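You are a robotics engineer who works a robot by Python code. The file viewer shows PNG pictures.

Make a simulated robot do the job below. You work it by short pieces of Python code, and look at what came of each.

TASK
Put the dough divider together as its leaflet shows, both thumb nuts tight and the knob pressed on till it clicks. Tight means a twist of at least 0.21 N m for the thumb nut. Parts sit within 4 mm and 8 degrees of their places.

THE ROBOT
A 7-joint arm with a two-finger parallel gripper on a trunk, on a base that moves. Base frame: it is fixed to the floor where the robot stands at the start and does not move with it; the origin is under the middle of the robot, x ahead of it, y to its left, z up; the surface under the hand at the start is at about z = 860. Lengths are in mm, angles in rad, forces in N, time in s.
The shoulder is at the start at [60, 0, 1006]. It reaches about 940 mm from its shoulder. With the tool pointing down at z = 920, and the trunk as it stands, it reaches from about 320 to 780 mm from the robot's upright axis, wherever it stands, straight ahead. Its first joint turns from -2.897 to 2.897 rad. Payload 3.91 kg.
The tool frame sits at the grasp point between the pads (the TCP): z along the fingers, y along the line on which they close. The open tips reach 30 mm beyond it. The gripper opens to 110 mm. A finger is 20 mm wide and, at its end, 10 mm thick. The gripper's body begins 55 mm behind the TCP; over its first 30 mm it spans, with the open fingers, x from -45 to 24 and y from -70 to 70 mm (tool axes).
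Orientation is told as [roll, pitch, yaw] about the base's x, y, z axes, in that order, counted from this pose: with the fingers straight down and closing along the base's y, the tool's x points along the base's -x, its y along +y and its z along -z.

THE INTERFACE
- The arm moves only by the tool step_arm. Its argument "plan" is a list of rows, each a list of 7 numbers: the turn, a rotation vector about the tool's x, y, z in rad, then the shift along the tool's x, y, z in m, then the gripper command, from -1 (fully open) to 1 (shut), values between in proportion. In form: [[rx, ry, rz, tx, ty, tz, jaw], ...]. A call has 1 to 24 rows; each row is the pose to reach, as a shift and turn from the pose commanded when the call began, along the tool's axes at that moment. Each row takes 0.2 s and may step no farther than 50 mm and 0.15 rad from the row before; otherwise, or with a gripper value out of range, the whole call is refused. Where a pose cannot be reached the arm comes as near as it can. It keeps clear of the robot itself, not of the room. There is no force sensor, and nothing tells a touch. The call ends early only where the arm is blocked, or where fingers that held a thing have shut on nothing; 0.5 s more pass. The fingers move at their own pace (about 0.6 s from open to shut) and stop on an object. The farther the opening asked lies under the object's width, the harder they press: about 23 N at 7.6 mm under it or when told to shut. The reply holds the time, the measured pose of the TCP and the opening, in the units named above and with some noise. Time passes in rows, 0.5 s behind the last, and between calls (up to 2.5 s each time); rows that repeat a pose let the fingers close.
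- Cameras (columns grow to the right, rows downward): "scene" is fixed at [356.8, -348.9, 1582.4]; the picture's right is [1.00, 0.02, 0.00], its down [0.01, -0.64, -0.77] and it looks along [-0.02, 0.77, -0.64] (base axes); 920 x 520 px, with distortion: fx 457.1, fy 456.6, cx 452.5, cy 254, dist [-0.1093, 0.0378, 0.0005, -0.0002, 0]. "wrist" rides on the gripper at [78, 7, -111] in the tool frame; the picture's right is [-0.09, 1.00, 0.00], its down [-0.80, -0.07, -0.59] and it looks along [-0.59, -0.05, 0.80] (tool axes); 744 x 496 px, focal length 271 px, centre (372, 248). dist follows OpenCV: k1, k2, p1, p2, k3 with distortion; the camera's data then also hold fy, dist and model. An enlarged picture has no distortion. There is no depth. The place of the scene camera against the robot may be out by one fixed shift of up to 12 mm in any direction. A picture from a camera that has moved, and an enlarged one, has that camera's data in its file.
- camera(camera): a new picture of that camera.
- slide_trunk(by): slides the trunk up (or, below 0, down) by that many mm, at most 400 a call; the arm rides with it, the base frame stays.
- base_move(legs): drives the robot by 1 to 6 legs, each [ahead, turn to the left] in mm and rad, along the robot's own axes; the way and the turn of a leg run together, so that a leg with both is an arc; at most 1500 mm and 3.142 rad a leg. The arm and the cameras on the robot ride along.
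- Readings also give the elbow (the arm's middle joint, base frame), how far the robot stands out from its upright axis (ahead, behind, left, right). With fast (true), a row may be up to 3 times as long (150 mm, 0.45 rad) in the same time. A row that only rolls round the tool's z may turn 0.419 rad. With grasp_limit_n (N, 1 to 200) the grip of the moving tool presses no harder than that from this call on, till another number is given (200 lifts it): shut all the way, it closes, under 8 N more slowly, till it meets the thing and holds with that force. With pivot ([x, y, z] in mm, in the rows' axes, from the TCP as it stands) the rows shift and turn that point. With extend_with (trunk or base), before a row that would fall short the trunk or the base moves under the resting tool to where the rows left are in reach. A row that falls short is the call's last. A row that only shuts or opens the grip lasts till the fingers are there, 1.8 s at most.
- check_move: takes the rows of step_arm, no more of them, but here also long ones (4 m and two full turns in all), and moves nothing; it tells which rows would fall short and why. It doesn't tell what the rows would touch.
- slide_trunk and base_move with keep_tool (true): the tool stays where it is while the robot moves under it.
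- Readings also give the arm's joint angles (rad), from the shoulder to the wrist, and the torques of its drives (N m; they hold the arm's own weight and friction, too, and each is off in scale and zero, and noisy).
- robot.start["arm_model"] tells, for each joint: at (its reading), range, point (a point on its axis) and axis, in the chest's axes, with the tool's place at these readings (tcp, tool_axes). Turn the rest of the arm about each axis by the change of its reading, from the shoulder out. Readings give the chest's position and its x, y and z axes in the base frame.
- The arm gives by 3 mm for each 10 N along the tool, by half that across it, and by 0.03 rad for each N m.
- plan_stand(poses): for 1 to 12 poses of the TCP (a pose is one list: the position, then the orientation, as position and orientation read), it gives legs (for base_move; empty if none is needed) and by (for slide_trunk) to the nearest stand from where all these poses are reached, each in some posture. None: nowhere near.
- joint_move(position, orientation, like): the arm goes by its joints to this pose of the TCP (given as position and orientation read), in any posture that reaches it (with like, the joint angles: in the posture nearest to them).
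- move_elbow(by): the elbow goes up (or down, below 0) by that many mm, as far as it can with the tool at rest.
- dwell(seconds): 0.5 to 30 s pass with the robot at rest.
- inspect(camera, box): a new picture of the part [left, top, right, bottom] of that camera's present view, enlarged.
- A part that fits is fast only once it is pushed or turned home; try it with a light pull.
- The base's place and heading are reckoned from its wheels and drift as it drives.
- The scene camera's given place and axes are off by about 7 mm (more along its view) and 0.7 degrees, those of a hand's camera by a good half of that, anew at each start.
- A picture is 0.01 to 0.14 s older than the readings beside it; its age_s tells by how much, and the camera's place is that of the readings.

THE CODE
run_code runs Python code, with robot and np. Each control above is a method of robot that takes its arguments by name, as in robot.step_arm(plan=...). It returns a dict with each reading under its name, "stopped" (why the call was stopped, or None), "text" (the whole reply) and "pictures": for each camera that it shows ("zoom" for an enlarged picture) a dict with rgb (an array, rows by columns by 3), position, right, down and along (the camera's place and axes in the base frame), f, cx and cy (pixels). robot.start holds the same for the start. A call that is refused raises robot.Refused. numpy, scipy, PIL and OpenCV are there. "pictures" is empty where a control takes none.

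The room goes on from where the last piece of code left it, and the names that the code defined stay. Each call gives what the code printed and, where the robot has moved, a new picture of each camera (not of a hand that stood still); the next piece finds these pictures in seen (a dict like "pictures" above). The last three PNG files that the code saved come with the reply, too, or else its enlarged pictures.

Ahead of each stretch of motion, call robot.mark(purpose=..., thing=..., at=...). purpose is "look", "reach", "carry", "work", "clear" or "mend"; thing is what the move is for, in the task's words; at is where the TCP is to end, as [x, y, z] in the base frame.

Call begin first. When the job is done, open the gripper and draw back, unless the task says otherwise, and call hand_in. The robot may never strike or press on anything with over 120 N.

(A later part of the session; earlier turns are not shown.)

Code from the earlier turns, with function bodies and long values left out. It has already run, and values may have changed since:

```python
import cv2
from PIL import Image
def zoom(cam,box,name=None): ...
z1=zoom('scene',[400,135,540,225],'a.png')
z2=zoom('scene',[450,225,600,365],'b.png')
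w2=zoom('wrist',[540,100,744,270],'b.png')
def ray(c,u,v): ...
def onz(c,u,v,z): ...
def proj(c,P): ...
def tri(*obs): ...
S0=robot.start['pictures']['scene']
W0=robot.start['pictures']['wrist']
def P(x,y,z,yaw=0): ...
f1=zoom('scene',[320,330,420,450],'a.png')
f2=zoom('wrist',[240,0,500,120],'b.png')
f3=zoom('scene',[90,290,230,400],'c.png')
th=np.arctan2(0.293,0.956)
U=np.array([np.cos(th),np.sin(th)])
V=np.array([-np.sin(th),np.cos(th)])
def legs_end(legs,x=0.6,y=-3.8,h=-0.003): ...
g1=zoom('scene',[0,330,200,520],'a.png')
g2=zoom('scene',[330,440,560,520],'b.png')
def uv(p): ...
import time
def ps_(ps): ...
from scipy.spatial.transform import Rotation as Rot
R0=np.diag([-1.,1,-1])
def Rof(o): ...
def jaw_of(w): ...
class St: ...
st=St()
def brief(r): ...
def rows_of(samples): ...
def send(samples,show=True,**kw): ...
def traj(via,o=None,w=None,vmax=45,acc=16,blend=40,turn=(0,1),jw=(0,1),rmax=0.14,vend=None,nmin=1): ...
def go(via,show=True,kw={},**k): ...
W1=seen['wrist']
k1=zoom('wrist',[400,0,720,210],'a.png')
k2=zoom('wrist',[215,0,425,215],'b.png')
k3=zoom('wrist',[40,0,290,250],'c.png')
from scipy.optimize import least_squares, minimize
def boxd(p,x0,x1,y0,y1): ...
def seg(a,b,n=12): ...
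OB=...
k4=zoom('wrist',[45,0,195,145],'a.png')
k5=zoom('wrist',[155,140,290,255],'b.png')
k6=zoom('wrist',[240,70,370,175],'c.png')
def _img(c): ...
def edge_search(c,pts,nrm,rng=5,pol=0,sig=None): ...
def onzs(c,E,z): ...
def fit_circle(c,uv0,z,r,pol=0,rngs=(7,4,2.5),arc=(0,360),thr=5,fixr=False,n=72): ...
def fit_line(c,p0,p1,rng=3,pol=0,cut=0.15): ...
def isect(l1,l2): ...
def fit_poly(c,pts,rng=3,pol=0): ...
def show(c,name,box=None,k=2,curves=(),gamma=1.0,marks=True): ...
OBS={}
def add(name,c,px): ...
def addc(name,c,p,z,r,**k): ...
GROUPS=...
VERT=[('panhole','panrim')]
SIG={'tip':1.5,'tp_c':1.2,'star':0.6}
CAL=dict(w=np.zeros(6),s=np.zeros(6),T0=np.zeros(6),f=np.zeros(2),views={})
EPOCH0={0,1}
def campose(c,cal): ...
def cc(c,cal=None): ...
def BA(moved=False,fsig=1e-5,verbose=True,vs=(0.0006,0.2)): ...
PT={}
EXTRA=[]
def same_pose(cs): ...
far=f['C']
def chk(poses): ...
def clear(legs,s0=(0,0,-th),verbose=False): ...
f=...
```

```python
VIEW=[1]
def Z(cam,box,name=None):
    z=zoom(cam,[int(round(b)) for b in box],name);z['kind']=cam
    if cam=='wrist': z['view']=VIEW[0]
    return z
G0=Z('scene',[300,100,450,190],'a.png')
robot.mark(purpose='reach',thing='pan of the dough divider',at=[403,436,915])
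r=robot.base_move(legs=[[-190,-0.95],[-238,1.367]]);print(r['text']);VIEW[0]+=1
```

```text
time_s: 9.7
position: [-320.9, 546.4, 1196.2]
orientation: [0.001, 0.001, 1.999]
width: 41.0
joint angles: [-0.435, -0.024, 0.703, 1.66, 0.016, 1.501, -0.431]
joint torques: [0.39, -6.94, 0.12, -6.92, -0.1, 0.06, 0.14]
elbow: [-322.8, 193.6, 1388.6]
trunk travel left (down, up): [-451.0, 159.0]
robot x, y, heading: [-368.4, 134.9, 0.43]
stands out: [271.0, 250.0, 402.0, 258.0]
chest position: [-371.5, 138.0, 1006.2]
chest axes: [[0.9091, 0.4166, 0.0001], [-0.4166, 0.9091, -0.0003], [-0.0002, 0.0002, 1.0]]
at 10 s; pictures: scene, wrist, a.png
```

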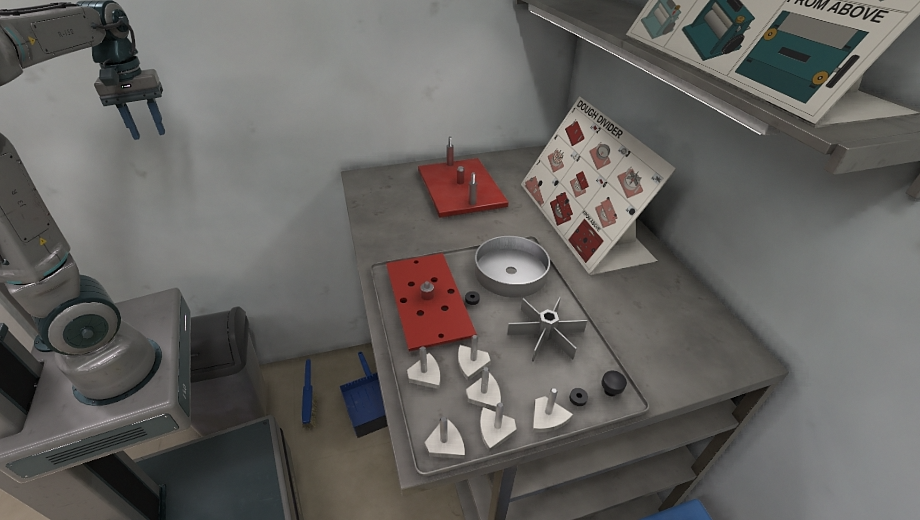

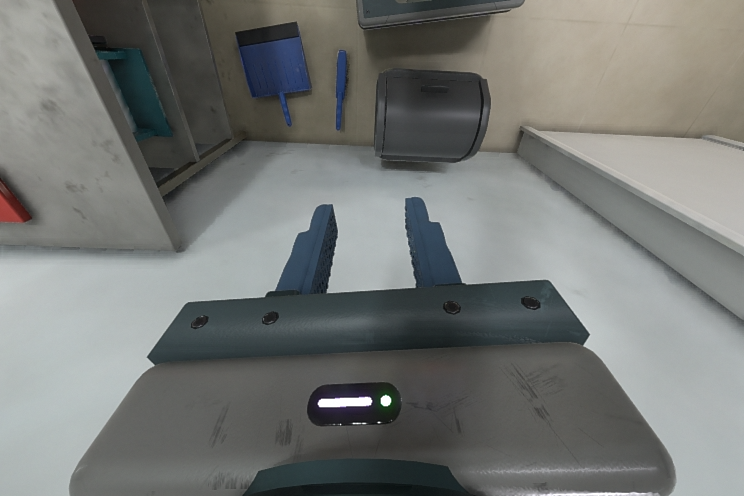

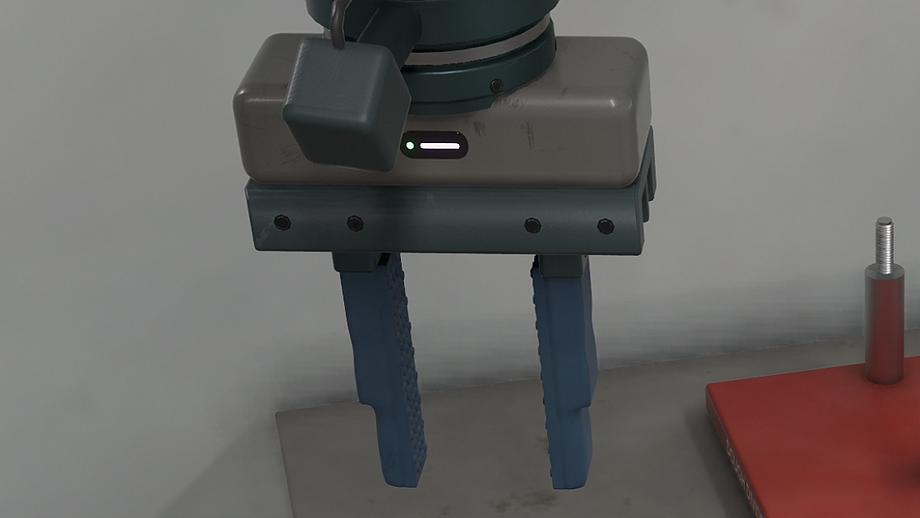

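```python
m1=Z('wrist',[200,0,440,150],'a.png');m2=Z('scene',[230,340,420,450],'b.png');m3=Z('scene',[60,60,210,145],'c.png')
W2=seen['wrist'];W2['kind']='wrist';W2['view']=2;RD={1:st.last,2:r}
print(uv(np.array(r['chest position'])),0.4297-th)
print(onz(cc(W2),32,220,872),onz(cc(z1),164,183,872))
print(onz(cc(W2),176,252,853),onz(cc(G0),276,412,853))
```

```text
[-314.754  240.803] 0.13230400914305668
[220.49  926.669 872.   ] [225.576 936.216 872.   ]
[-18.045 937.06  853.   ] [-23.142 931.612 853.   ]
at 10 s; pictures: a.png, b.png, c.png
```

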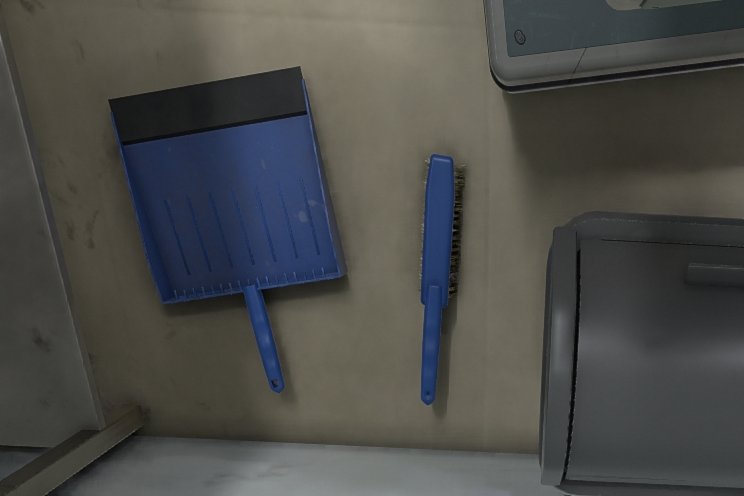

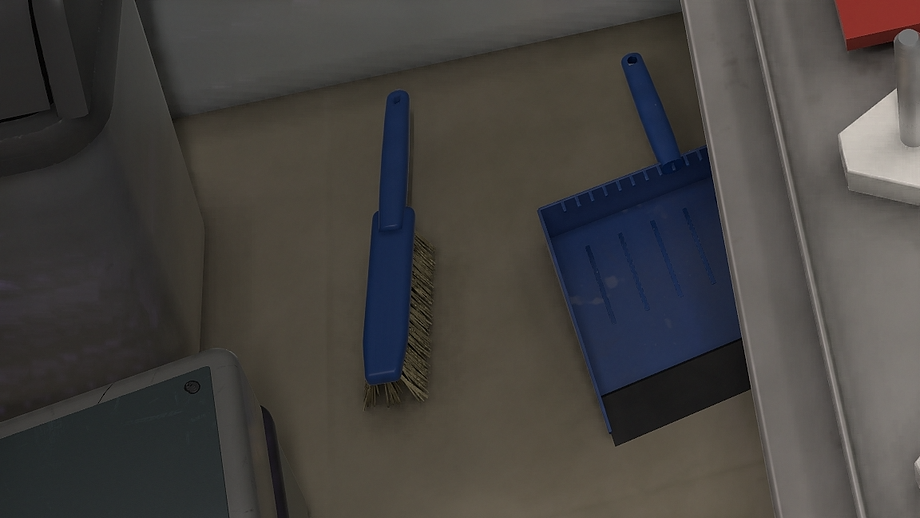

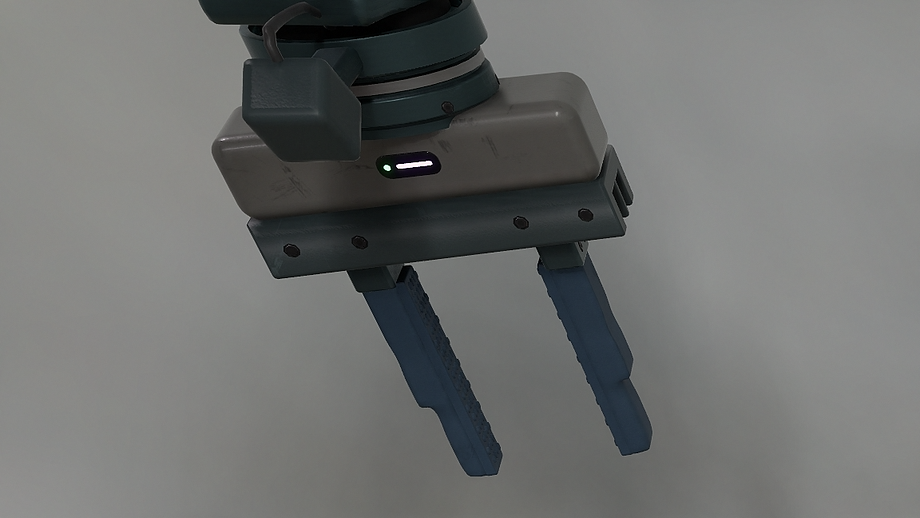

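```python
A=[];B=[]
for pw,psn,z in [((301,67),(615,446),-4),((276,383),(634,60),35),((428,395),(397,98),25),((345,276),(538,209),40)]:
    a=onz(cc(m1),*pw,z);b=onz(cc(m2),*psn,z);print(a,b,b-a,uv(b));A.append(a);B.append(b)
print('lip other corner',uv(onz(cc(m1),109,100,0)))
# screws: tool coordinates from view 1
def tool_pose(r): return np.array(r['position'],float),Rof(r['orientation'])
p1,R1=tool_pose(RD[1]);p2,R2=tool_pose(RD[2])
SC=[]
for pw,pg,pm in [((531,302),(282,222),(291,250)),((452,307),(355,223),(360,242)),((270,317),(532,225),(520,223)),((199,321),(605,227),(585,215))]:
    X,e=tri((cc(W1),*pw),(cc(G0),*pg));t=R1.T@(X-p1);SC.append(t)
    Y=p2+R2@t;print(t,np.round(e,1),Y,onz(cc(m3),*pm,Y[2])-Y)
print('base screw',tri((cc(g2),301,372),(cc(f2),231,259)))
bs=tri((cc(g2),301,372),(cc(f2),231,259))[0]
h=0.4297;print(np.array(RD[2]['chest position'][:2])+np.array([[np.cos(h),-np.sin(h)],[np.sin(h),np.cos(h)]])@bs[:2],onz(cc(m2),192,387,bs[2]),onz(cc(m1),520,37,bs[2]))
```

```text
[ -0.44  492.434  -4.   ] [ -2.081 484.896  -4.   ] [-1.642 -7.538  0.   ] [140.1  464.22]
[-36.809 844.961  35.   ] [-46.645 848.589  35.   ] [-9.836  3.628 -0.   ] [204.066 825.007]
[-242.501  791.188   25.   ] [-264.242  806.334   25.   ] [-21.741  15.146   0.   ] [-16.361 848.369]
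[-102.193  682.451   40.   ] [-101.093  679.233   40.   ] [ 1.1   -3.218  0.   ] [102.381 679.04 ]
lip other corner [381.281 512.073]
[ 25.368  45.184 -62.522] [0. 0.] [-351.44   504.643 1258.793] [-5.262 -4.129  0.   ]
[ 24.83   24.559 -62.262] [0.2 0.2] [-332.901  513.697 1258.511] [-5.064 -3.832  0.   ]
[ 23.957 -26.227 -61.707] [0.3 0.3] [-287.063  535.579 1257.905] [-6.377 -3.15   0.   ]
[ 24.027 -47.266 -61.581] [0.1 0.1] [-267.895  544.25  1257.758] [-6.902 -2.408  0.   ]
base screw (array([217.909, 181.393, 233.34 ]), [0.2355770189779912, 0.23557701897789304])
[-248.969  393.683] [-259.081  396.367  233.34 ] [-249.765  395.045  233.34 ]
at 10 s; pictures: none, as the robot has not moved
```

```python
r=robot.base_move(legs=[[378,-0.128]]);print(r['text']);VIEW[0]+=1;RD[VIEW[0]]=r;st.last=r
print(uv(np.array(r['chest position'])))
```

```text
time_s: 12.1
position: [81.6, 667.6, 1194.8]
orientation: [0.0, 0.0, 1.865]
width: 41.0
joint angles: [-0.435, -0.024, 0.703, 1.66, 0.016, 1.501, -0.433]
joint torques: [0.65, -7.24, 0.07, -6.6, -0.09, -0.04, 0.12]
elbow: [35.9, 322.6, 1388.5]
trunk travel left (down, up): [-451.0, 159.0]
robot x, y, heading: [-18.4, 271.0, 0.299]
stands out: [271.0, 254.0, 402.0, 258.0]
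chest position: [-21.5, 271.1, 1006.5]
chest axes: [[0.9561, 0.2931, 0.0002], [-0.2931, 0.9561, -0.0002], [-0.0003, 0.0001, 1.0]]
[ 58.885 265.5  ]
at 12 s; pictures: scene, wrist
```

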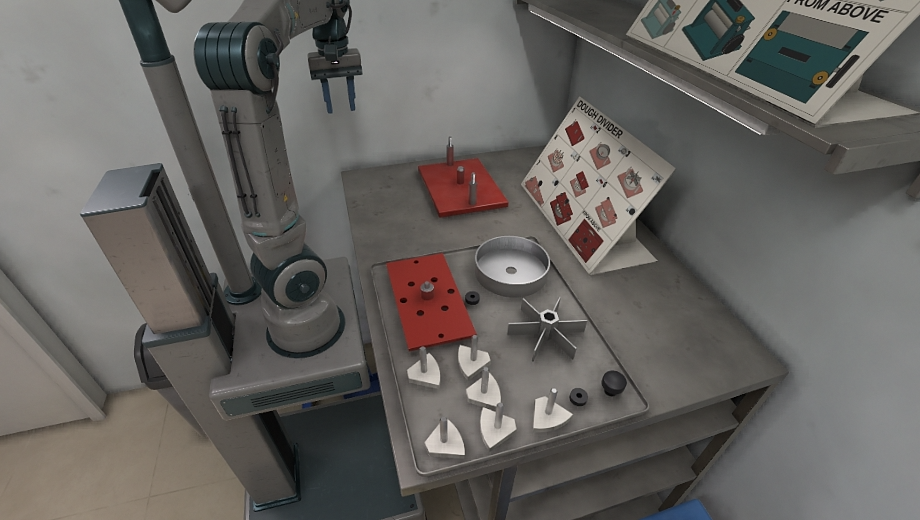

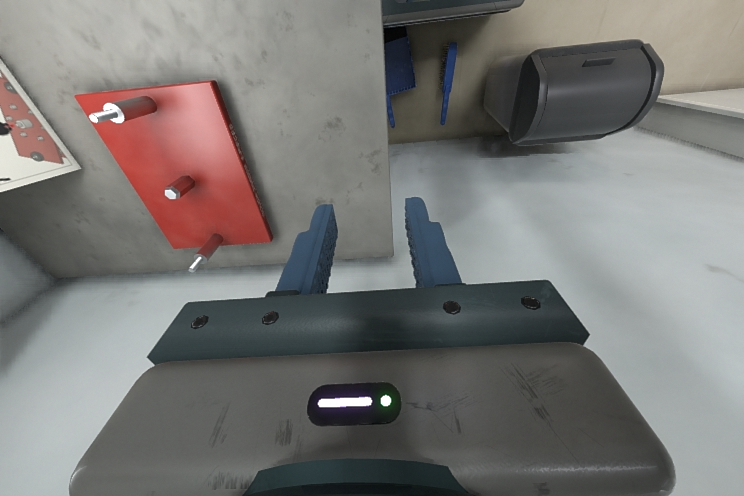

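```python
W3=seen['wrist'];W3['kind']='wrist';W3['view']=3
print('dustpan corner',onz(cc(W3),415,86,40))
n1=Z('wrist',[60,70,290,280],'a.png');n2=Z('wrist',[115,145,239,228],'b.png');n3=Z('wrist',[70,70,194,153]);n4=Z('wrist',[150,205,274,288]);G3=Z('scene',[260,35,410,120],'c.png')
```

```text
dustpan corner [-91.913 676.731  40.   ]
at 12 s; pictures: a.png, b.png, c.png
```

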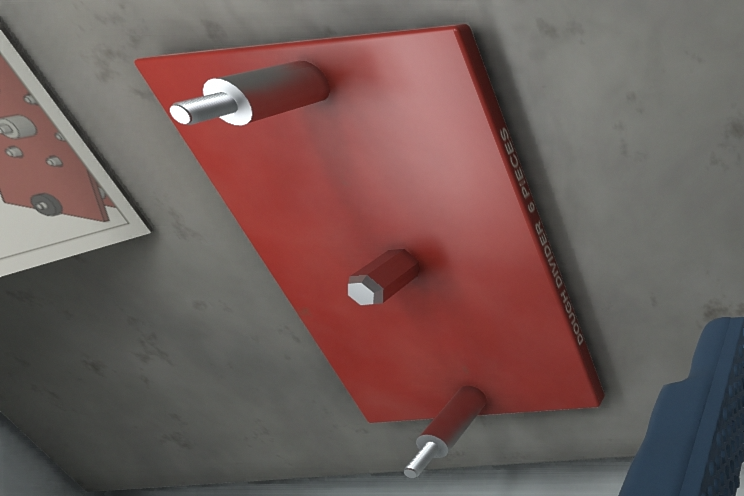

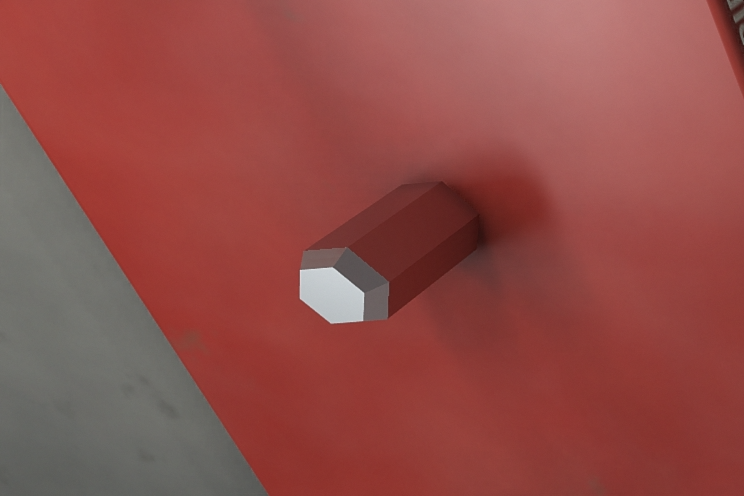

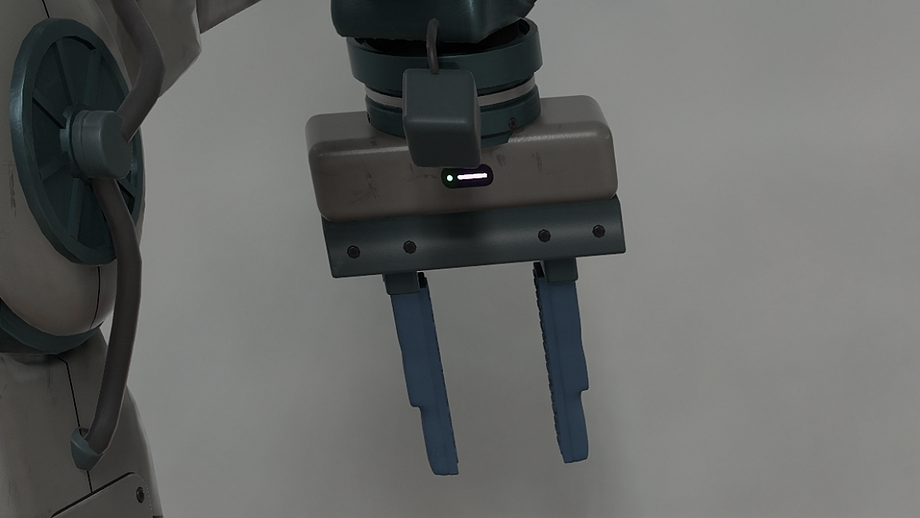

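```python
zb=Z('scene',[395,130,545,215]);SL=Z('wrist',[170,270,310,360]);SR=Z('wrist',[425,260,565,350])
def crop(c,cx,cy,w,h,k,gamma=1):
    x0=int(cx-w/2);y0=int(cy-h/2);im=np.zeros((h,w,3),np.uint8);s=c['rgb'][max(y0,0):y0+h,max(x0,0):x0+w];im[max(-y0,0):max(-y0,0)+s.shape[0],max(-x0,0):max(-x0,0)+s.shape[1]]=s
    im=cv2.resize(im,None,fx=k,fy=k,interpolation=cv2.INTER_CUBIC);im=(255*(im/255.)**gamma).astype(np.uint8)
    for E in c.get('_marks',[]):
        for p in (np.array(E)-[x0,y0]+.5)*k-.5: cv2.circle(im,(int(round(p[0])),int(round(p[1]))),1,(0,255,0),-1)
    for E in c.get('_curves',[]): cv2.polylines(im,[np.round(((np.array(E)-[x0,y0]+.5)*k-.5)*16).astype(np.int32)],False,(255,255,0),1,cv2.LINE_AA,4)
    return im
def sheet(ims,name,cols=3):
    while len(ims)%cols: ims=ims+[np.zeros_like(ims[0])]
    Image.fromarray(np.vstack([np.hstack(ims[i:i+cols]) for i in range(0,len(ims),cols)])).save(name)
def blob(c,p,r,pol=1):
    p=np.array(p,float);a=np.linspace(0,2*np.pi,48,endpoint=False);D=np.stack([np.cos(a),np.sin(a)],1)
    E,s=edge_search(c,p+r*D,D,max(2,r*.3),pol)
    def f(x):
        d=E-x[:2];t=np.arctan2(d[:,1],d[:,0]);return np.linalg.norm(d,axis=1)-x[2]-x[3]*np.cos(2*t)-x[4]*np.sin(2*t)
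    o=least_squares(f,[*p,r,0,0],loss='cauchy',f_scale=.5).x;c.setdefault('_marks',[]).append(E);return o[:2]
def conv(a,b,p):
    o,d=ray(a,*p);return proj(b,o+d*500)[0]
ims=[];SCW=[];SCS={}
for pw,c in zip([(531,302),(452,307),(270,317),(199,321)],[SR,SR,SL,SL]):
    p=blob(c,conv(W3,c,np.array(pw)+.5),8*c['f']/271);SCW.append((c,p));ims.append(crop(c,*p,120,120,2))
for v,c,pp,r_ in [(1,G0,[(282,222),(355,223),(532,225),(605,227)],8.5),(3,G3,[(353,252),(409,247),(544,236),(599,231)],6.5)]:
    q=[blob(c,p,r_) for p in pp];SCS[v]=(c,np.array(q));ims+=[crop(c,*p,30,30,8) for p in q]
sheet(ims,'a.png',4)
HX=(PT['stud_n']+far)/2;HX[2]=925
ims=[crop(c,*p,100,100,4,0.8) for c,p in [(zb,proj(cc(zb),HX)[0]),(w2,(543,310)),(n2,(342,285)),(zb,proj(cc(zb),far-[0,0,14])[0]),(zb,proj(cc(zb),PT['stud_n']-[0,0,18])[0]),(n4,conv(n1,n4,(415,465)))]]
sheet(ims,'b.png');print(proj(cc(zb),HX))
```

```text
[[402.503 229.213]]
at 12 s; pictures: a.png, b.png
```

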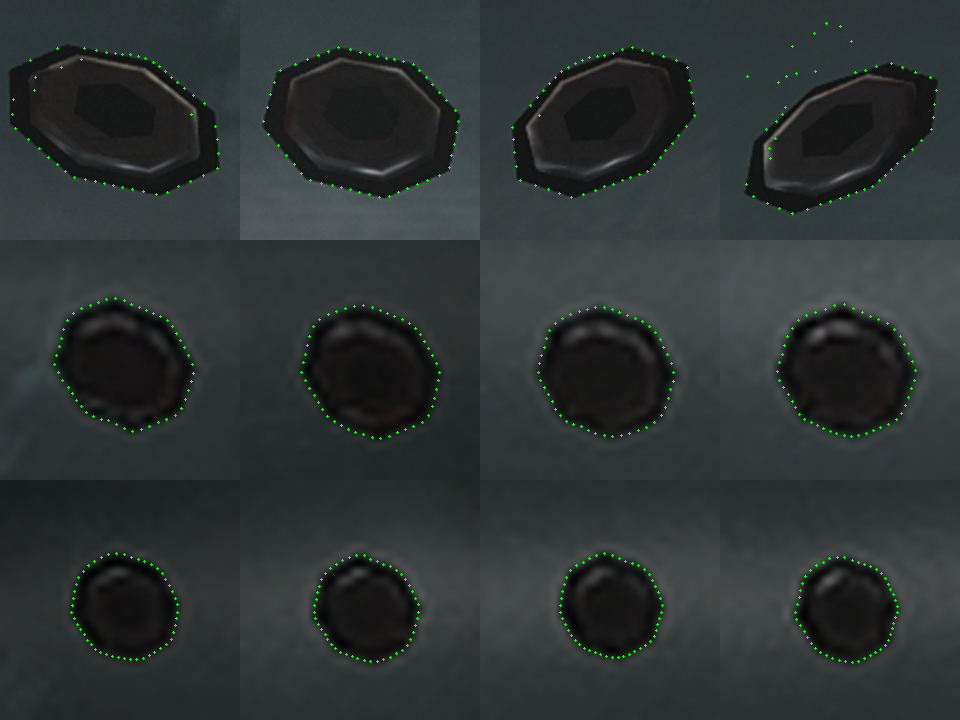

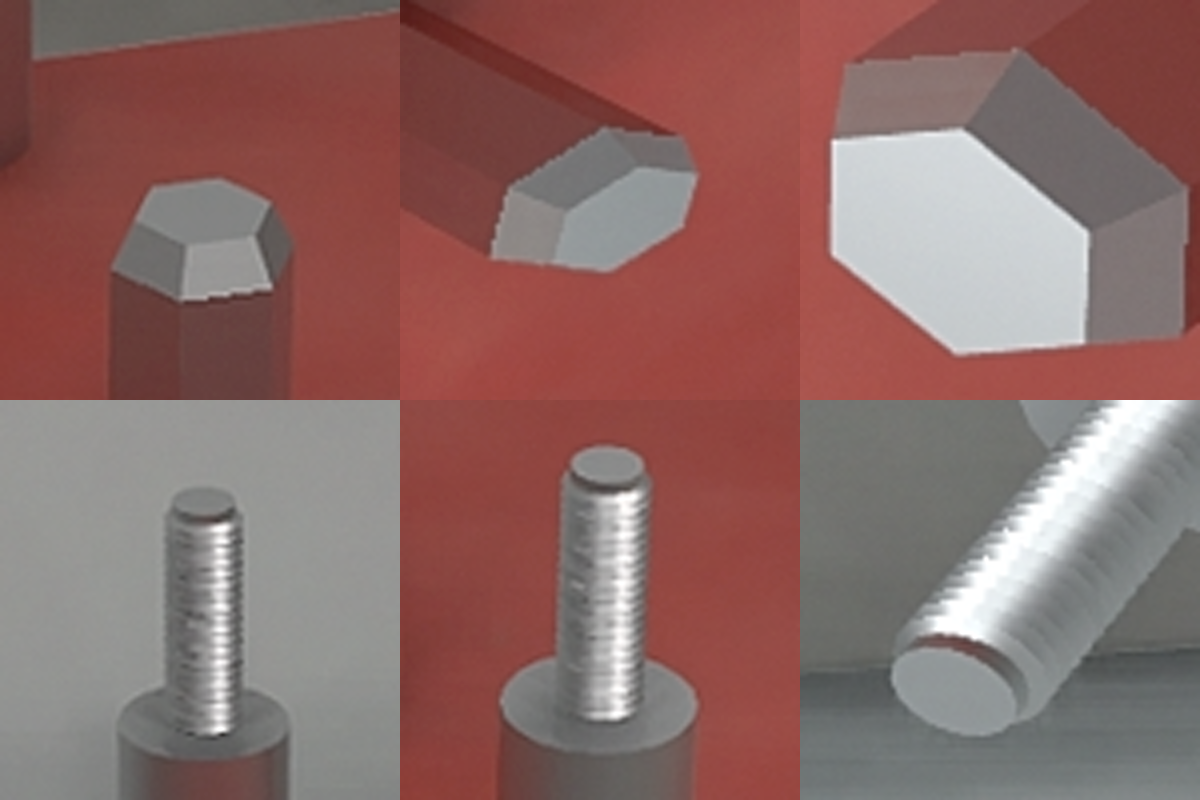

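```python
from scipy import ndimage as ni
SCW2=[]
for c,p in SCW:
    x0,y0=int(p[0])-62,int(p[1])-62;g=_img(c)[1][y0:y0+130,x0:x0+124];m=ni.binary_fill_holes(g<0.62*np.median(np.r_[g[0],g[-1]]));l,n=ni.label(m);m=l==l[64,62]
    q=np.array(ni.center_of_mass(m))[::-1]+[x0,y0];print(q-p,m.sum());SCW2.append((c,q))
SCW=SCW2
def uncrop(pts,org,off,k): return (np.array(pts,float)-off+.5)/k-.5+org
for c,pts,org,off in [(zb,[(137,221),(185,243),(257,235),(273,203),(221,179),(153,187)],(352,179),(0,0)),(w2,[(638,167),(567,211),(553,263),(608,271),(684,227),(697,175)],(493,260),(400,0)),(n2,[(1089,233),(963,128),(833,140),(831,254),(955,354),(1085,344)],(292,235),(800,0))]:
    p0=uncrop(pts,org,off,4);q=fit_poly(c,p0,1.5);print(np.round(q-p0,1).tolist())
    for i in range(6): add('hex%d'%i,c,q[i])
GROUPS+=[['hex%d'%i for i in range(6)],['sh_n','sh_f']];VERT+=[('stud_n','sh_n'),('stud_f','sh_f')];SIG['hex']=0.45
addc('stud_n',zb,proj(cc(zb),PT['stud_n'])[0],977,4,rngs=(1.5,1.5));addc('stud_f',zb,proj(cc(zb),far)[0],977,4,rngs=(1.5,1.5))
addc('stud_n',n3,conv(n1,n3,(180,113)),972,4,rngs=(3,1.5),pol=-1);addc('stud_f',n4,conv(n1,n4,(411,473)),972,4,rngs=(3,1.5),pol=-1)
addc('sh_n',zb,conv(z1,zb,(476,280)),940,10.5,rngs=(2,1.5),arc=(130,410));addc('sh_f',zb,conv(z1,zb,(345.5,66)),940,10.5,rngs=(2,1.5),arc=(130,410))
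addc('sh_n',w2,(328,395),940,10.5,rngs=(2,1.5),arc=(90,375),pol=-1)
addc('sh_n',n3,conv(n1,n3,(227,102)),936,10.5,rngs=(4,1.5),arc=(65,345),pol=-1);addc('sh_f',n4,conv(n1,n4,(432,446)),936,10.5,rngs=(4,1.5),arc=(100,380),pol=-1)
# nominal camera mount in the tool frame
RD[0]=robot.start;WV={0:W0,1:W1,2:W2,3:W3}
def mount():
    Ms=[];ts=[]
    for v,c in WV.items():
        p,R=tool_pose(RD[v]);Ms.append(R.T@np.stack([c['right'],c['down'],c['along']],1));ts.append(R.T@(c['position']-p))
    print(np.mean(ts,0),np.std(ts,0),np.std(Ms,0).max())
    return np.mean(ts,0),Rot.from_matrix(Ms).mean().as_matrix()
MT,MR=mount()
def toolpose(c,cal=None):
    cal=cal or CAL;p,R=campose(c,{**cal,'w':np.zeros(6)});Rt=R@MR.T;return p-Rt@MT,Rt
def scr_res(cal):
    sx,y1,y2,sz=cal['x'][:4]+[24.3,46,25.3,-62];T=np.array([[sx,y1,sz],[sx,y2,sz],[sx,-y2,sz],[sx,-y1,sz]]);R_=[]
    for (c,q),t in zip(SCW,T):
        p,R=toolpose(c,cal);R_.append((proj(cc(c,cal),p+R@t)[0]-q)/1.5)
    for v,(c,q) in SCS.items():
        p,R=toolpose(WV[v],cal);R_.append(((proj(cc(c,cal),p+T@R.T)-q)/0.4).ravel())
    return np.concatenate(R_)
EXTRA[:]=[scr_res];CAL['x']=np.zeros(4)
def BA(moved=True,fsig=1e-5,verbose=True,vs=(0.0006,0.2)):
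    names=[k for k,o in OBS.items() if len(o)>=2]
    cams={id(c):c for k in names for c,_,_ in OBS[k]}
    views=sorted({c['view'] for c in cams.values() if c['kind']=='wrist'})
    sc=np.r_[[.006]*3,[3]*3,[.01]*3,[9]*3,[.0003,.0003,.03,25,25,.3],[fsig]*2,[1,3,3,3],np.concatenate([np.r_[[vs[0]]*3,[vs[1]]*3] for v in views])]
    n0=len(sc);ix={k:i for i,k in enumerate(names)}
    per={i:np.array([(ix[k],u_,v_,next((s for q,s in SIG.items() if k.startswith(q)),0.3)) for k in names for c,u_,v_ in OBS[k] if id(c)==i]) for i in cams}
    def unp(x):
        y=x[:n0]*sc
        return dict(w=y[:6],s=y[6:12],T0=y[12:18],f=y[18:20],x=y[20:24],views={v:y[24+6*i:30+6*i] for i,v in enumerate(views)}),x[n0:].reshape(-1,3)
    x0=np.r_[np.zeros(n0),np.concatenate([tri(*[(cc(c),u_,v_) for c,u_,v_ in OBS[k]])[0] for k in names])]
    for i,c in cams.items():   # at least 0.06 mm
        a=per[i];d=(x0[n0:].reshape(-1,3)[a[:,0].astype(int)]-c['position'])@c['along'];a[:,3]=np.hypot(a[:,3],a[:,3]/0.3*0.06*c['f']/d)
    def res(x,det=False):
        cal,Pt=unp(x);R_=[];D=[]
        for i,c in cams.items():
            a=per[i];e=proj(cc(c,cal),Pt[a[:,0].astype(int)])-a[:,1:3];R_.append((e/a[:,3:]).ravel())
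            if det: D+=[(names[int(j)],c['kind'],c.get('view'),np.round(q,1).tolist()) for j,q,s in zip(a[:,0],e,a[:,3]) if np.abs(q).max()>2.5*s]
        if det: return D,np.sqrt(np.mean(np.concatenate(R_)**2))
        for g in GROUPS:
            j=[ix[k] for k in g if k in ix]
            if len(j)>1: R_.append((Pt[j,2]-Pt[j,2].mean())/0.15)
        for a,b in VERT:
            if a in ix and b in ix: R_.append((Pt[ix[a],:2]-Pt[ix[b],:2])/0.1)
        R_+=[g(cal) for g in EXTRA]
        return np.concatenate(R_+[x[:n0]])
    x0[:24]=np.r_[CAL['w'],CAL['s'],CAL['T0'],0,0,CAL['x']]/sc[:24]
    o=least_squares(res,x0,x_scale='jac',max_nfev=15)
    o=least_squares(res,o.x,loss='soft_l1',f_scale=2.5,x_scale='jac',max_nfev=8)
    cal,Pt=unp(o.x);sd=np.sqrt(np.diag(np.linalg.pinv(o.jac.T@o.jac)))
    CAL.update(cal);PT.update({k:Pt[i] for k,i in ix.items()})
    if verbose:
        for k,a,b in (('w',0,6),('s',6,12),('T0',12,18)): print(k,cal[k]*[1e3,1e3,1e3,1,1,1],'+-',sd[a:b]*sc[a:b]*[1e3,1e3,1e3,1,1,1])
        print('f',cal['f']*1e3,'x',cal['x'],'outliers,rms',res(o.x,True),'\nscr',np.round(scr_res(cal),1))
        print({v:np.round(q*[1e3,1e3,1e3,1,1,1],1).tolist() for v,q in cal['views'].items()})
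    return {k:sd[n0:].reshape(-1,3)[i] for k,i in ix.items()}
t=time.time();SD=BA();print(time.time()-t)
for k in ['stud_n','stud_f','sh_n','sh_f','panhole','panrim','hf','hn','wA','wD','nut1']+['hex%d'%i for i in range(6)]: print(k,PT[k],SD[k])
```

```text
[-3.901 -0.955] 5617
[ 0.092 -0.131] 5315
[0.188 0.265] 4745
[-0.625  7.619] 4512
[[-0.8, -0.3], [0.0, 0.5], [-0.5, 0.3], [-0.5, -0.5], [-0.2, -0.4], [-0.5, -0.1]]
[[0.4, -0.2], [-0.0, -0.1], [-0.4, 0.5], [0.2, 0.3], [-0.5, 0.1], [0.3, -0.3]]
[[0.1, -0.3], [0.0, 0.1], [-0.5, -0.2], [-0.3, -0.1], [0.2, 0.1], [-0.1, 0.2]]
stud_n 3.98 0.03 72 [-0.3 -0. ]
stud_f 3.92 0.04 72 [-0.5 -0. ]
stud_n 4.03 0.01 72 [-0.7  3.7]
stud_f 3.98 0.02 72 [-2.5  1.4]
sh_n 11.17 0.04 56 [-0.5 -1.2]
sh_f 11.09 0.08 56 [-0.5 -0.6]
sh_n 11.18 0.04 57 [-0.3 -0.1]
sh_n 11.14 0.03 56 [1.5 0.6]
sh_f 11.1 0.03 56 [0.3 0.9]
[  78.83     6.459 -110.746] [0.721 0.858 0.695] 0.0013646334437373733
w [-3.589 -7.094  2.207  2.598 -2.971 -3.582] +- [1.018 1.146 1.062 0.141 1.512 1.903]
s [ 2.339  4.728 -2.201 -0.374  6.916  4.104] +- [0.643 1.321 1.009 1.715 2.929 7.406]
T0 [ 0.066 -0.116 -4.842  0.755 -8.903  0.278] +- [0.284 0.291 1.28  1.754 3.299 0.26 ]
f [0. 0.] x [-0.428  0.542  0.247  0.086] outliers,rms ([], np.float64(0.3076782884847988)) 
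scr [ 0.4  0.  -0.3  0.1 -0.4 -0.   0.3 -0.1  0.  -0.3  0.1 -0.2  0.1  0.4  0.1  0.5  0.  -0.3 -0.  -0.2 -0.1  0.1 -0.3  0.1]
{0: [-0.2, 0.5, 0.8, 0.0, 0.0, -0.2], 1: [0.3, -0.6, -0.8, -0.0, -0.0, 0.3], 3: [0.1, 0.5, 0.0, -0.0, 0.0, -0.1]}
2.5343189239501953
stud_n [400.3   715.337 969.228] [3.201 0.717 3.917]
stud_f [334.09  939.058 969.282] [2.595 2.623 3.923]
sh_n [400.307 715.341 938.821] [3.202 0.719 4.17 ]
sh_f [334.111 939.052 938.865] [2.596 2.623 4.176]
panhole [486.998 448.621 860.117] [4.092 2.414 4.868]
panrim [486.98  448.631 896.53 ] [4.091 2.414 4.547]
hf [262.56 456.25 876.29] [1.894 2.287 4.711]
hn [328.654 232.274 876.263] [2.628 4.459 4.712]
wA [299.189 152.599 935.204] [2.406 5.228 4.212]
wD [339.954  14.273 935.242] [2.882 6.589 4.22 ]
nut1 [393.217 349.019 871.408] [3.196 3.329 4.761]
hex0 [358.923 824.774 924.588] [2.814 1.555 4.294]
hex1 [365.191 818.77  924.599] [2.874 1.503 4.294]
hex2 [373.677 821.267 924.583] [2.957 1.528 4.294]
hex3 [375.702 829.807 924.601] [2.979 1.607 4.294]
hex4 [369.419 835.825 924.583] [2.918 1.66  4.294]
hex5 [360.992 833.344 924.577] [2.835 1.634 4.294]
at 12 s; pictures: none, as the robot has not moved
```

```python
q=robot.inspect(camera='wrist',box=[0,0,744,496]);print([k for k in q.keys()],q.get('position'),q.get('orientation'))
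z=q['pictures']['zoom']
MS=[]
def mount_sample(r,c):
    p,R=tool_pose(r);MS.append((R.T@(c['position']-p),R.T@np.stack([c['right'],c['down'],c['along']],1)))
mount_sample(robot.start,W0)
if q.get('position') is not None: mount_sample(q,z)
print([m[0] for m in MS])
MT=np.mean([m[0] for m in MS],0);MR=Rot.from_matrix([m[1] for m in MS]).mean().as_matrix()
def rawtool(c):
    R=np.stack([c['right'],c['down'],c['along']],1)@MR.T;return c['position']-R@MT,Rot.from_matrix(R@R0).as_euler('xyz')
pp,oo=rawtool(W3);print(pp,oo)
st.p=np.mean([pp,RD[3]['position'],[81.4,669.1,1195]],0);st.o=np.array([0,0,np.mean([oo[2],1.865,1.868])]);print(st.p,st.o)
CMD={}
def mv(via,**k):
    r=go(via,**k);VIEW[0]+=1;RD[VIEW[0]]=r;CMD[VIEW[0]]=(st.p.copy(),st.o.copy());return r
U3=np.r_[U,0];V3=np.r_[V,0];Z3=np.array([0,0,1.])
g=PT['panrim']-84.5*U3
robot.mark(purpose='reach',thing='pan of the dough divider',at=[round(g[0]),round(g[1]),896])
r=mv([[g[0],g[1],1060],[g[0],g[1],965]],o=th+np.pi/2,w=30,blend=60)
```

```text
['stopped', 'text', '1.00 times; it has an f, cx and cy of its own', 'pictures'] None None
[array([  77.6  ,    7.311, -111.193])]
[  83.924  666.603 1195.083] [-0.001  0.002  1.867]
[  82.308  667.768 1194.961] [0.    0.    1.867]
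stopped None t 15.3 pos [406.8, 425.2, 964.3] ori [-0.001, 0.005, 1.871] w 29.0 
  q [-0.01, 0.185, 0.054, 2.112, -0.019, 0.843, -1.496] tau [0.55, -12.86, 0.35, -5.77, -0.05, 0.05, 0.15] chest [-21.2, 271.1, 1006.5]
at 15 s; pictures: scene, wrist, 079_zoom.png
```

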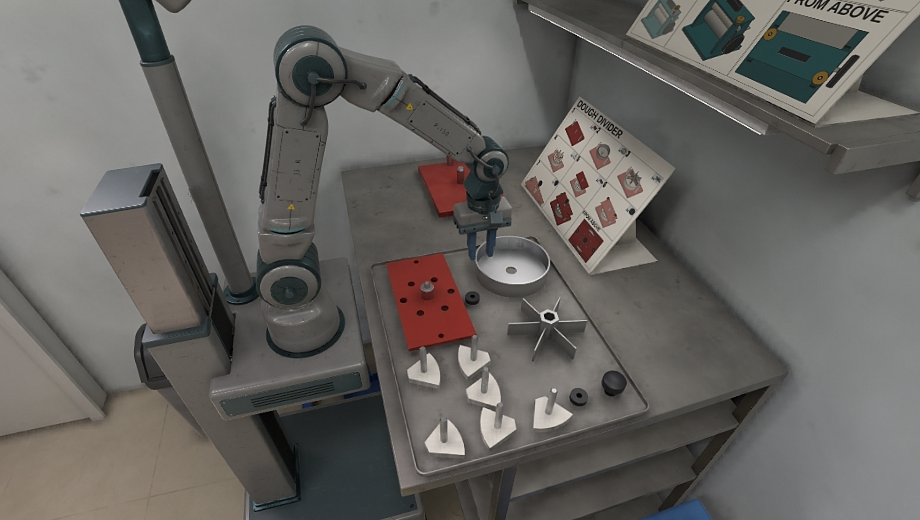

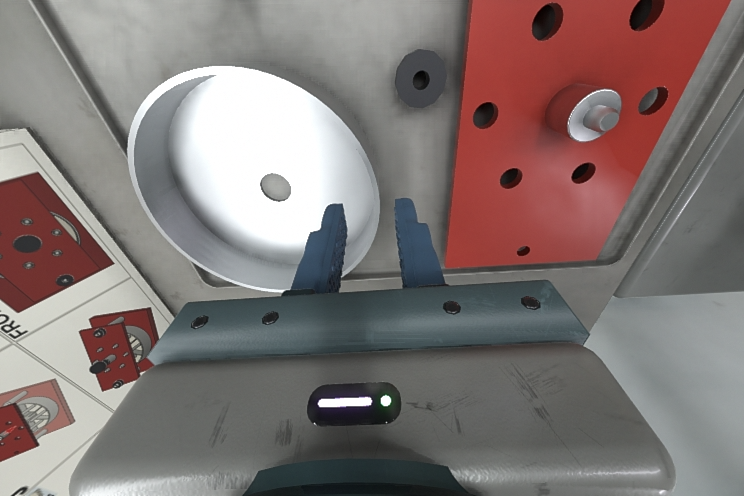

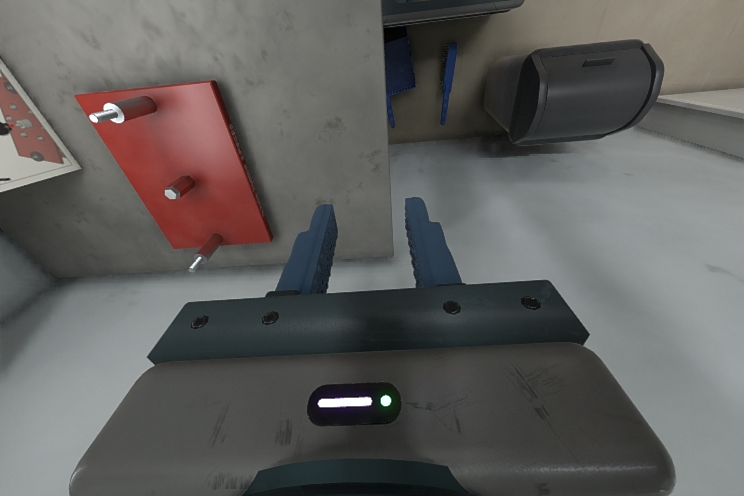

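```python
def newview():
    W=seen['wrist'];W['kind']='wrist';W['view']=VIEW[0];WV[VIEW[0]]=W
    print('view',VIEW[0],'cmd',st.p,st.o,'reply',RD[VIEW[0]]['position'],RD[VIEW[0]]['orientation'],'pic',*rawtool(W));return W
W=newview()
q=robot.camera(camera='wrist');print(list(q.keys()),rawtool(q['pictures']['wrist']))
def ZP(cam,P3,half=None,name=None,k=6):
    base=WV[VIEW[0]] if cam=='wrist' else S0
    H,Wd=base['rgb'].shape[:2];p=proj(cc(base),np.array(P3,float))[0];hw,hh=Wd/k/2,H/k/2
    p=np.clip(p,[hw,hh],[Wd-hw,H-hh])
    return Z(cam,[p[0]-hw,p[1]-hh,p[0]+hw,p[1]+hh],name)
def obs_circle(name,c,r,P3=None,quiet=False,**k):
    P3=PT[name] if P3 is None else P3;d=cc(c);f=fit_circle(d,proj(d,P3)[0],P3[2],r,**k);c.setdefault('_marks',[]).append(f['E'])
    if name: add(name,c,f['px'])
    if not quiet: print(name,'r',round(f['r'],2),'mad',round(f['mad'],2),f['n'],'C',f['C'],'d',(f['C']-P3)[:2])
    return f
a=Z('wrist',[380,0,700,270]);b=Z('wrist',[110,50,400,300])
for k in ['h1','h2','h3','h5','h6']: obs_circle(k,a,8.1,pol=1,rngs=(6,3,1.5))
obs_circle('hf',a,5.7,pol=1,rngs=(5,3,1.5));obs_circle('nut1',a,5.25,pol=1,rngs=(6,3,1.5));obs_circle('boss',a,13.9,pol=-1,rngs=(6,3,1.5))
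obs_circle('panhole',b,12.7,pol=1,rngs=(6,3,1.5));obs_circle('panrim',b,86,pol=-1,rngs=(6,3,1.5),arc=(-170,60))
show(a,'a.png',k=1.5);show(b,'b.png',k=1.5)
G4=ZP('scene',st.p+[0,0,30],name='c.png')
```

```text
view 4 cmd [406.19 423.87 965.  ] [0.    0.    1.868] reply [406.8, 425.2, 964.3] [-0.001, 0.005, 1.871] pic [407.335 424.591 962.687] [-0.002  0.004  1.871]
['stopped', 'text', 'taken', 'pictures'] (array([407.335, 424.591, 962.687]), array([-0.002,  0.004,  1.871]))
h1 r 5.91 mad 0.26 67 C [304.562 399.601 876.29 ] d [-3.419  4.003]
h2 r 5.11 mad 0.27 68 C [254.663 385.084 876.268] d [-2.703  4.469]
h3 r 33.37 mad 0.02 4 C [268.894 313.702 876.247] d [ 23.895 -15.583]
h5 r 6.42 mad 0.07 20 C [332.327 308.718 876.283] d [-1.541  0.817]
h6 r 6.79 mad 0.22 69 C [342.586 364.033 876.299] d [-3.662  4.83 ]
hf r 5.91 mad 0.11 40 C [257.389 461.202 876.29 ] d [-5.171  4.952]
nut1 r 3.75 mad 0.11 31 C [390.764 350.73  871.408] d [-2.453  1.711]
boss r 12.52 mad 0.16 17 C [295.488 345.22  902.152] d [-0.053  0.979]
panhole r 12.95 mad 0.02 72 C [483.086 454.65  860.117] d [-3.912  6.029]
panrim r 88.04 mad 0.04 46 C [483.261 455.003 896.53 ] d [-3.719  6.372]
at 15 s; pictures: a.png, b.png, c.png
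```

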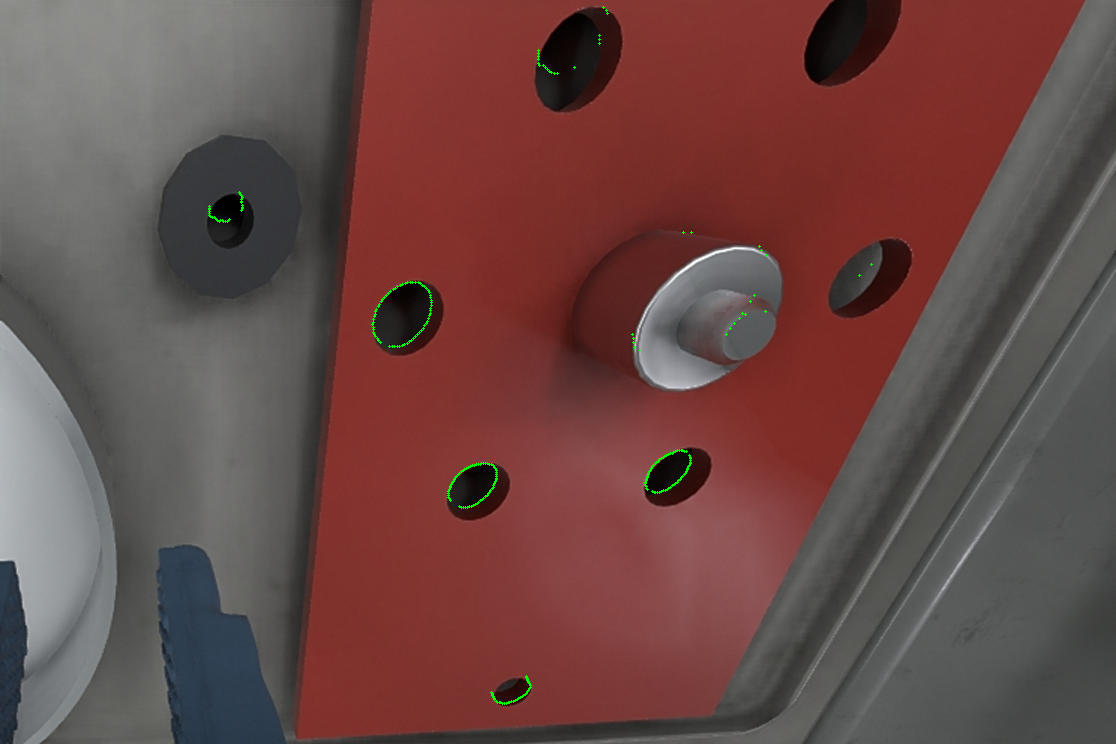

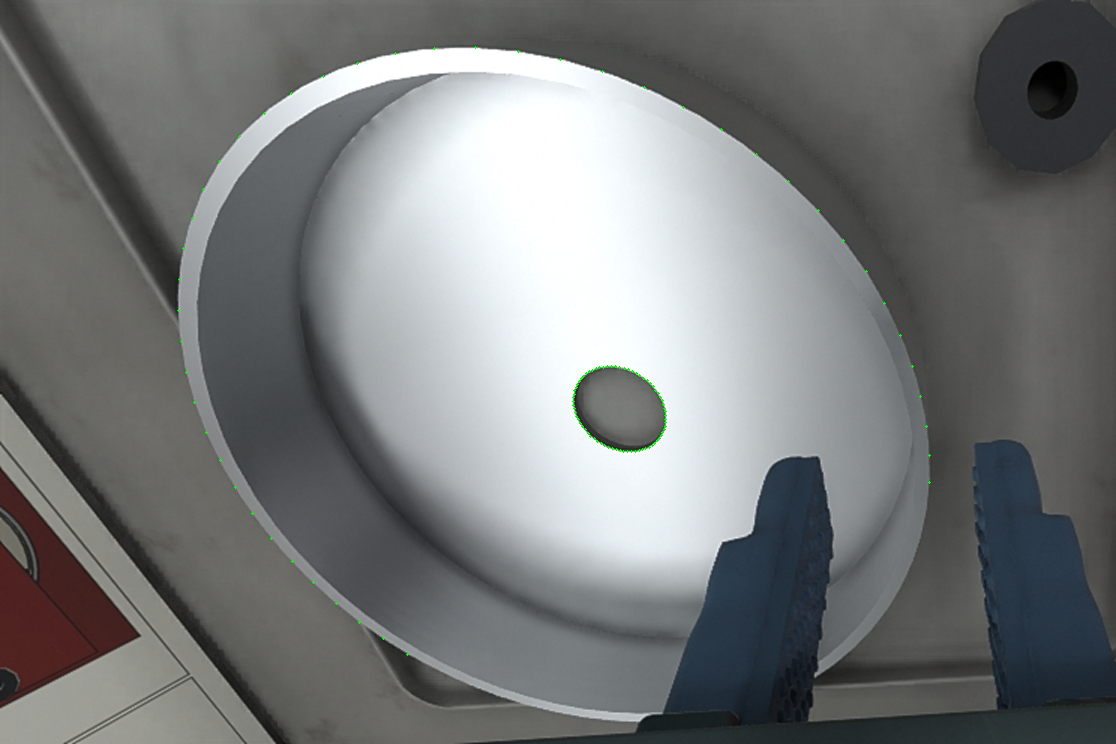

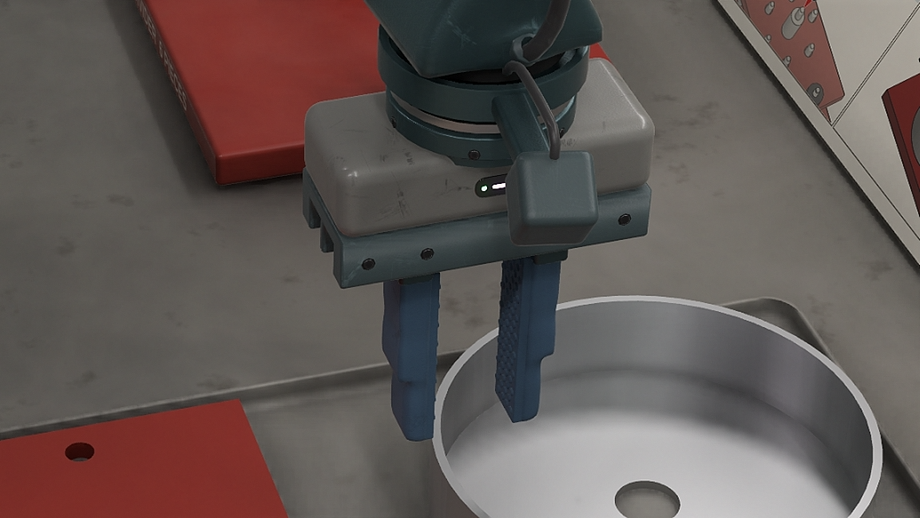

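```python
def drop(c,names=None):
    for k in OBS:
        if names is None or k in names: OBS[k]=[o for o in OBS[k] if o[0] is not c]
    c['_marks']=[]
VP={}
def setview(v):
    p,o=rawtool(WV[v]);p=(p+RD[v]['position'])/2;o2=np.array(RD[v]['orientation']);o=o+((o2-o+np.pi)%(2*np.pi)-np.pi)/2;VP[v]=(p,o)
for v in (1,3,4): setview(v)
def campose(c,cal):
    if c['kind']=='wrist' and c.get('view') in VP:
        p,o=VP[c['view']];R=Rof(o);p=p+R@MT;R=R@MR
    else:
        R=np.stack([c['right'],c['down'],c['along']],1);u_,_,v_=np.linalg.svd(R);R=u_@v_;p=np.array(c['position'],float)
    if c['kind']=='wrist' and c.get('view') in cal['views']:
        v=cal['views'][c['view']];p=p+v[3:];R=Rot.from_rotvec(v[:3]).as_matrix()@R
    m=cal['w'] if c['kind']=='wrist' else cal['s']
    p=p+R@m[3:];R=R@Rot.from_rotvec(m[:3]).as_matrix()
    if c['kind']=='scene' or c.get('view') in EPOCH0:
        Q=Rot.from_rotvec(cal['T0'][:3]).as_matrix();p=Q@p+cal['T0'][3:];R=Q@R
    return p,R
def screws_T(cal):
    sx,y1,y2,sz=cal['x'][:4]+[24.3,46,25.3,-62];return np.array([[sx,y1,sz],[sx,y2,sz],[sx,-y2,sz],[sx,-y1,sz]])
def scr_res(cal):
    T=screws_T(cal);R_=[]
    for (c,q),t in zip(SCW,T):
        p,R=toolpose(c,cal);R_.append((proj(cc(c,cal),p+R@t)[0]-q)/1.0)
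    for v,(c,q) in SCS.items():
        p,R=toolpose(WV[v],cal);e=((proj(cc(c,cal),p+T@R.T)-q)/0.3).ravel();R_.append(e[np.isfinite(e)])
    return np.concatenate(R_)
EXTRA[:]=[scr_res]
drop(a)
SCS[4]=(G4,np.array([blob(G4,(368,264),7),blob(G4,(427,254),7),[np.nan]*2,blob(G4,(625,219),7)]))
VS=(0.001,0.7)
SD=BA(vs=VS,verbose=False)
for k in ['h1','h2','h5','h6']: obs_circle(k,a,8.1,pol=1,rngs=(3,1.5))
obs_circle('hf',a,5.7,pol=1,rngs=(3,1.5));obs_circle('nut1',a,5.25,pol=1,rngs=(3,1.5));obs_circle('boss',a,13.9,pol=-1,rngs=(3,1.5))
SD=BA(vs=VS)
def pr(*ks):
    for k in ks: print(k,PT[k],SD[k])
pr('stud_n','stud_f','sh_n','panhole','panrim','hf','hn','wA','wD','nut1','hex0')
for c in (b,z2,k5):
    obs_circle(None,c,86,PT['panrim'],pol=-1,rngs=(3,1.5),arc=(-170,60));obs_circle(None,c,82,PT['panrim'],pol=1,rngs=(3,1.5),arc=(-40,60))
show(a,'a.png',k=1.2)
```

```text
h1 r 8.04 mad 0.03 72 C [305.365 399.647 881.35 ] d [-0.05  -0.034]
h2 r 8.04 mad 0.03 72 C [255.491 384.766 881.351] d [-0.016 -0.023]
h5 r 8.07 mad 0.03 72 C [331.134 313.241 881.335] d [-0.04   0.019]
h6 r 8.07 mad 0.03 72 C [343.183 363.885 881.344] d [-0.082  0.023]
hf r 5.61 mad 0.03 72 C [260.456 459.303 881.367] d [ 0.002 -0.096]
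nut1 r 5.24 mad 0.03 72 C [389.66  353.978 876.413] d [-0.008  0.044]
boss r 13.66 mad 0.09 69 C [293.38  349.017 906.882] d [0.091 0.011]
w [-2.859 -4.95   0.892  1.374 -2.992 -3.039] +- [0.972 1.136 0.688 0.136 1.415 1.807]
s [ 1.62   1.829 -3.159 -0.145  3.23  13.539] +- [0.714 1.327 0.91  1.281 1.898 2.201]
T0 [-0.061 -0.042 -5.213  0.155 -3.969  0.005] +- [0.29  0.291 1.263 1.133 1.039 0.281]
f [0. 0.] x [-1.159 -0.029 -0.071 -0.48 ] outliers,rms ([], np.float64(0.27350306402971497)) 
scr [ 0.1  0.2  0.   0.2 -0.  -0.2  0.  -0.3 -0.2 -0.3  0.  -0.2  0.   0.3  0.2  0.3 -0.2 -0.  -0.1  0.   0.   0.1 -0.  -0.   0.4 -0.   0.2 -0.3 -0.2
  0.2]
{0: [-1.0, 0.1, 1.6, 0.5, 0.2, -0.4], 1: [0.2, -0.4, -1.5, -0.5, -0.2, 0.4], 3: [-0.1, 0.5, 0.6, 0.3, 0.5, 0.1], 4: [0.1, -0.5, -0.1, -0.3, -0.5, -0.1]}
stud_n [395.833 715.544 972.663] [0.727 0.958 2.301]
stud_f [329.991 936.175 972.712] [0.844 1.354 2.312]
sh_n [395.829 715.548 942.617] [0.73  0.963 2.321]
panhole [481.997 452.476 865.077] [0.774 0.912 2.379]
panrim [481.986 452.49  901.137] [0.772 0.913 2.349]
hf [260.437 459.368 881.376] [0.579 0.872 2.345]
hn [326.22  238.598 881.336] [0.671 1.047 2.346]
wA [297.383 160.073 939.423] [0.714 1.153 2.316]
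wD [337.979  23.698 939.394] [0.841 1.371 2.321]
nut1 [389.668 353.974 876.393] [0.662 0.93  2.352]
hex0 [354.71  823.455 928.581] [0.785 1.134 2.338]
None r 85.78 mad 0.03 46 C [481.997 452.487 901.137] d [ 0.012 -0.003]
None r 82.25 mad 0.03 20 C [481.864 452.491 901.137] d [-0.122  0.001]
None r 85.68 mad 0.04 46 C [482.098 452.496 901.137] d [0.112 0.006]
None r 82.36 mad 0.03 20 C [481.699 452.53  901.137] d [-0.287  0.04 ]
None r 85.71 mad 0.03 46 C [481.931 452.427 901.137] d [-0.054 -0.063]
None r 82.2 mad 0.02 19 C [481.787 452.42  901.137] d [-0.198 -0.07 ]
at 15 s; pictures: a.png
```

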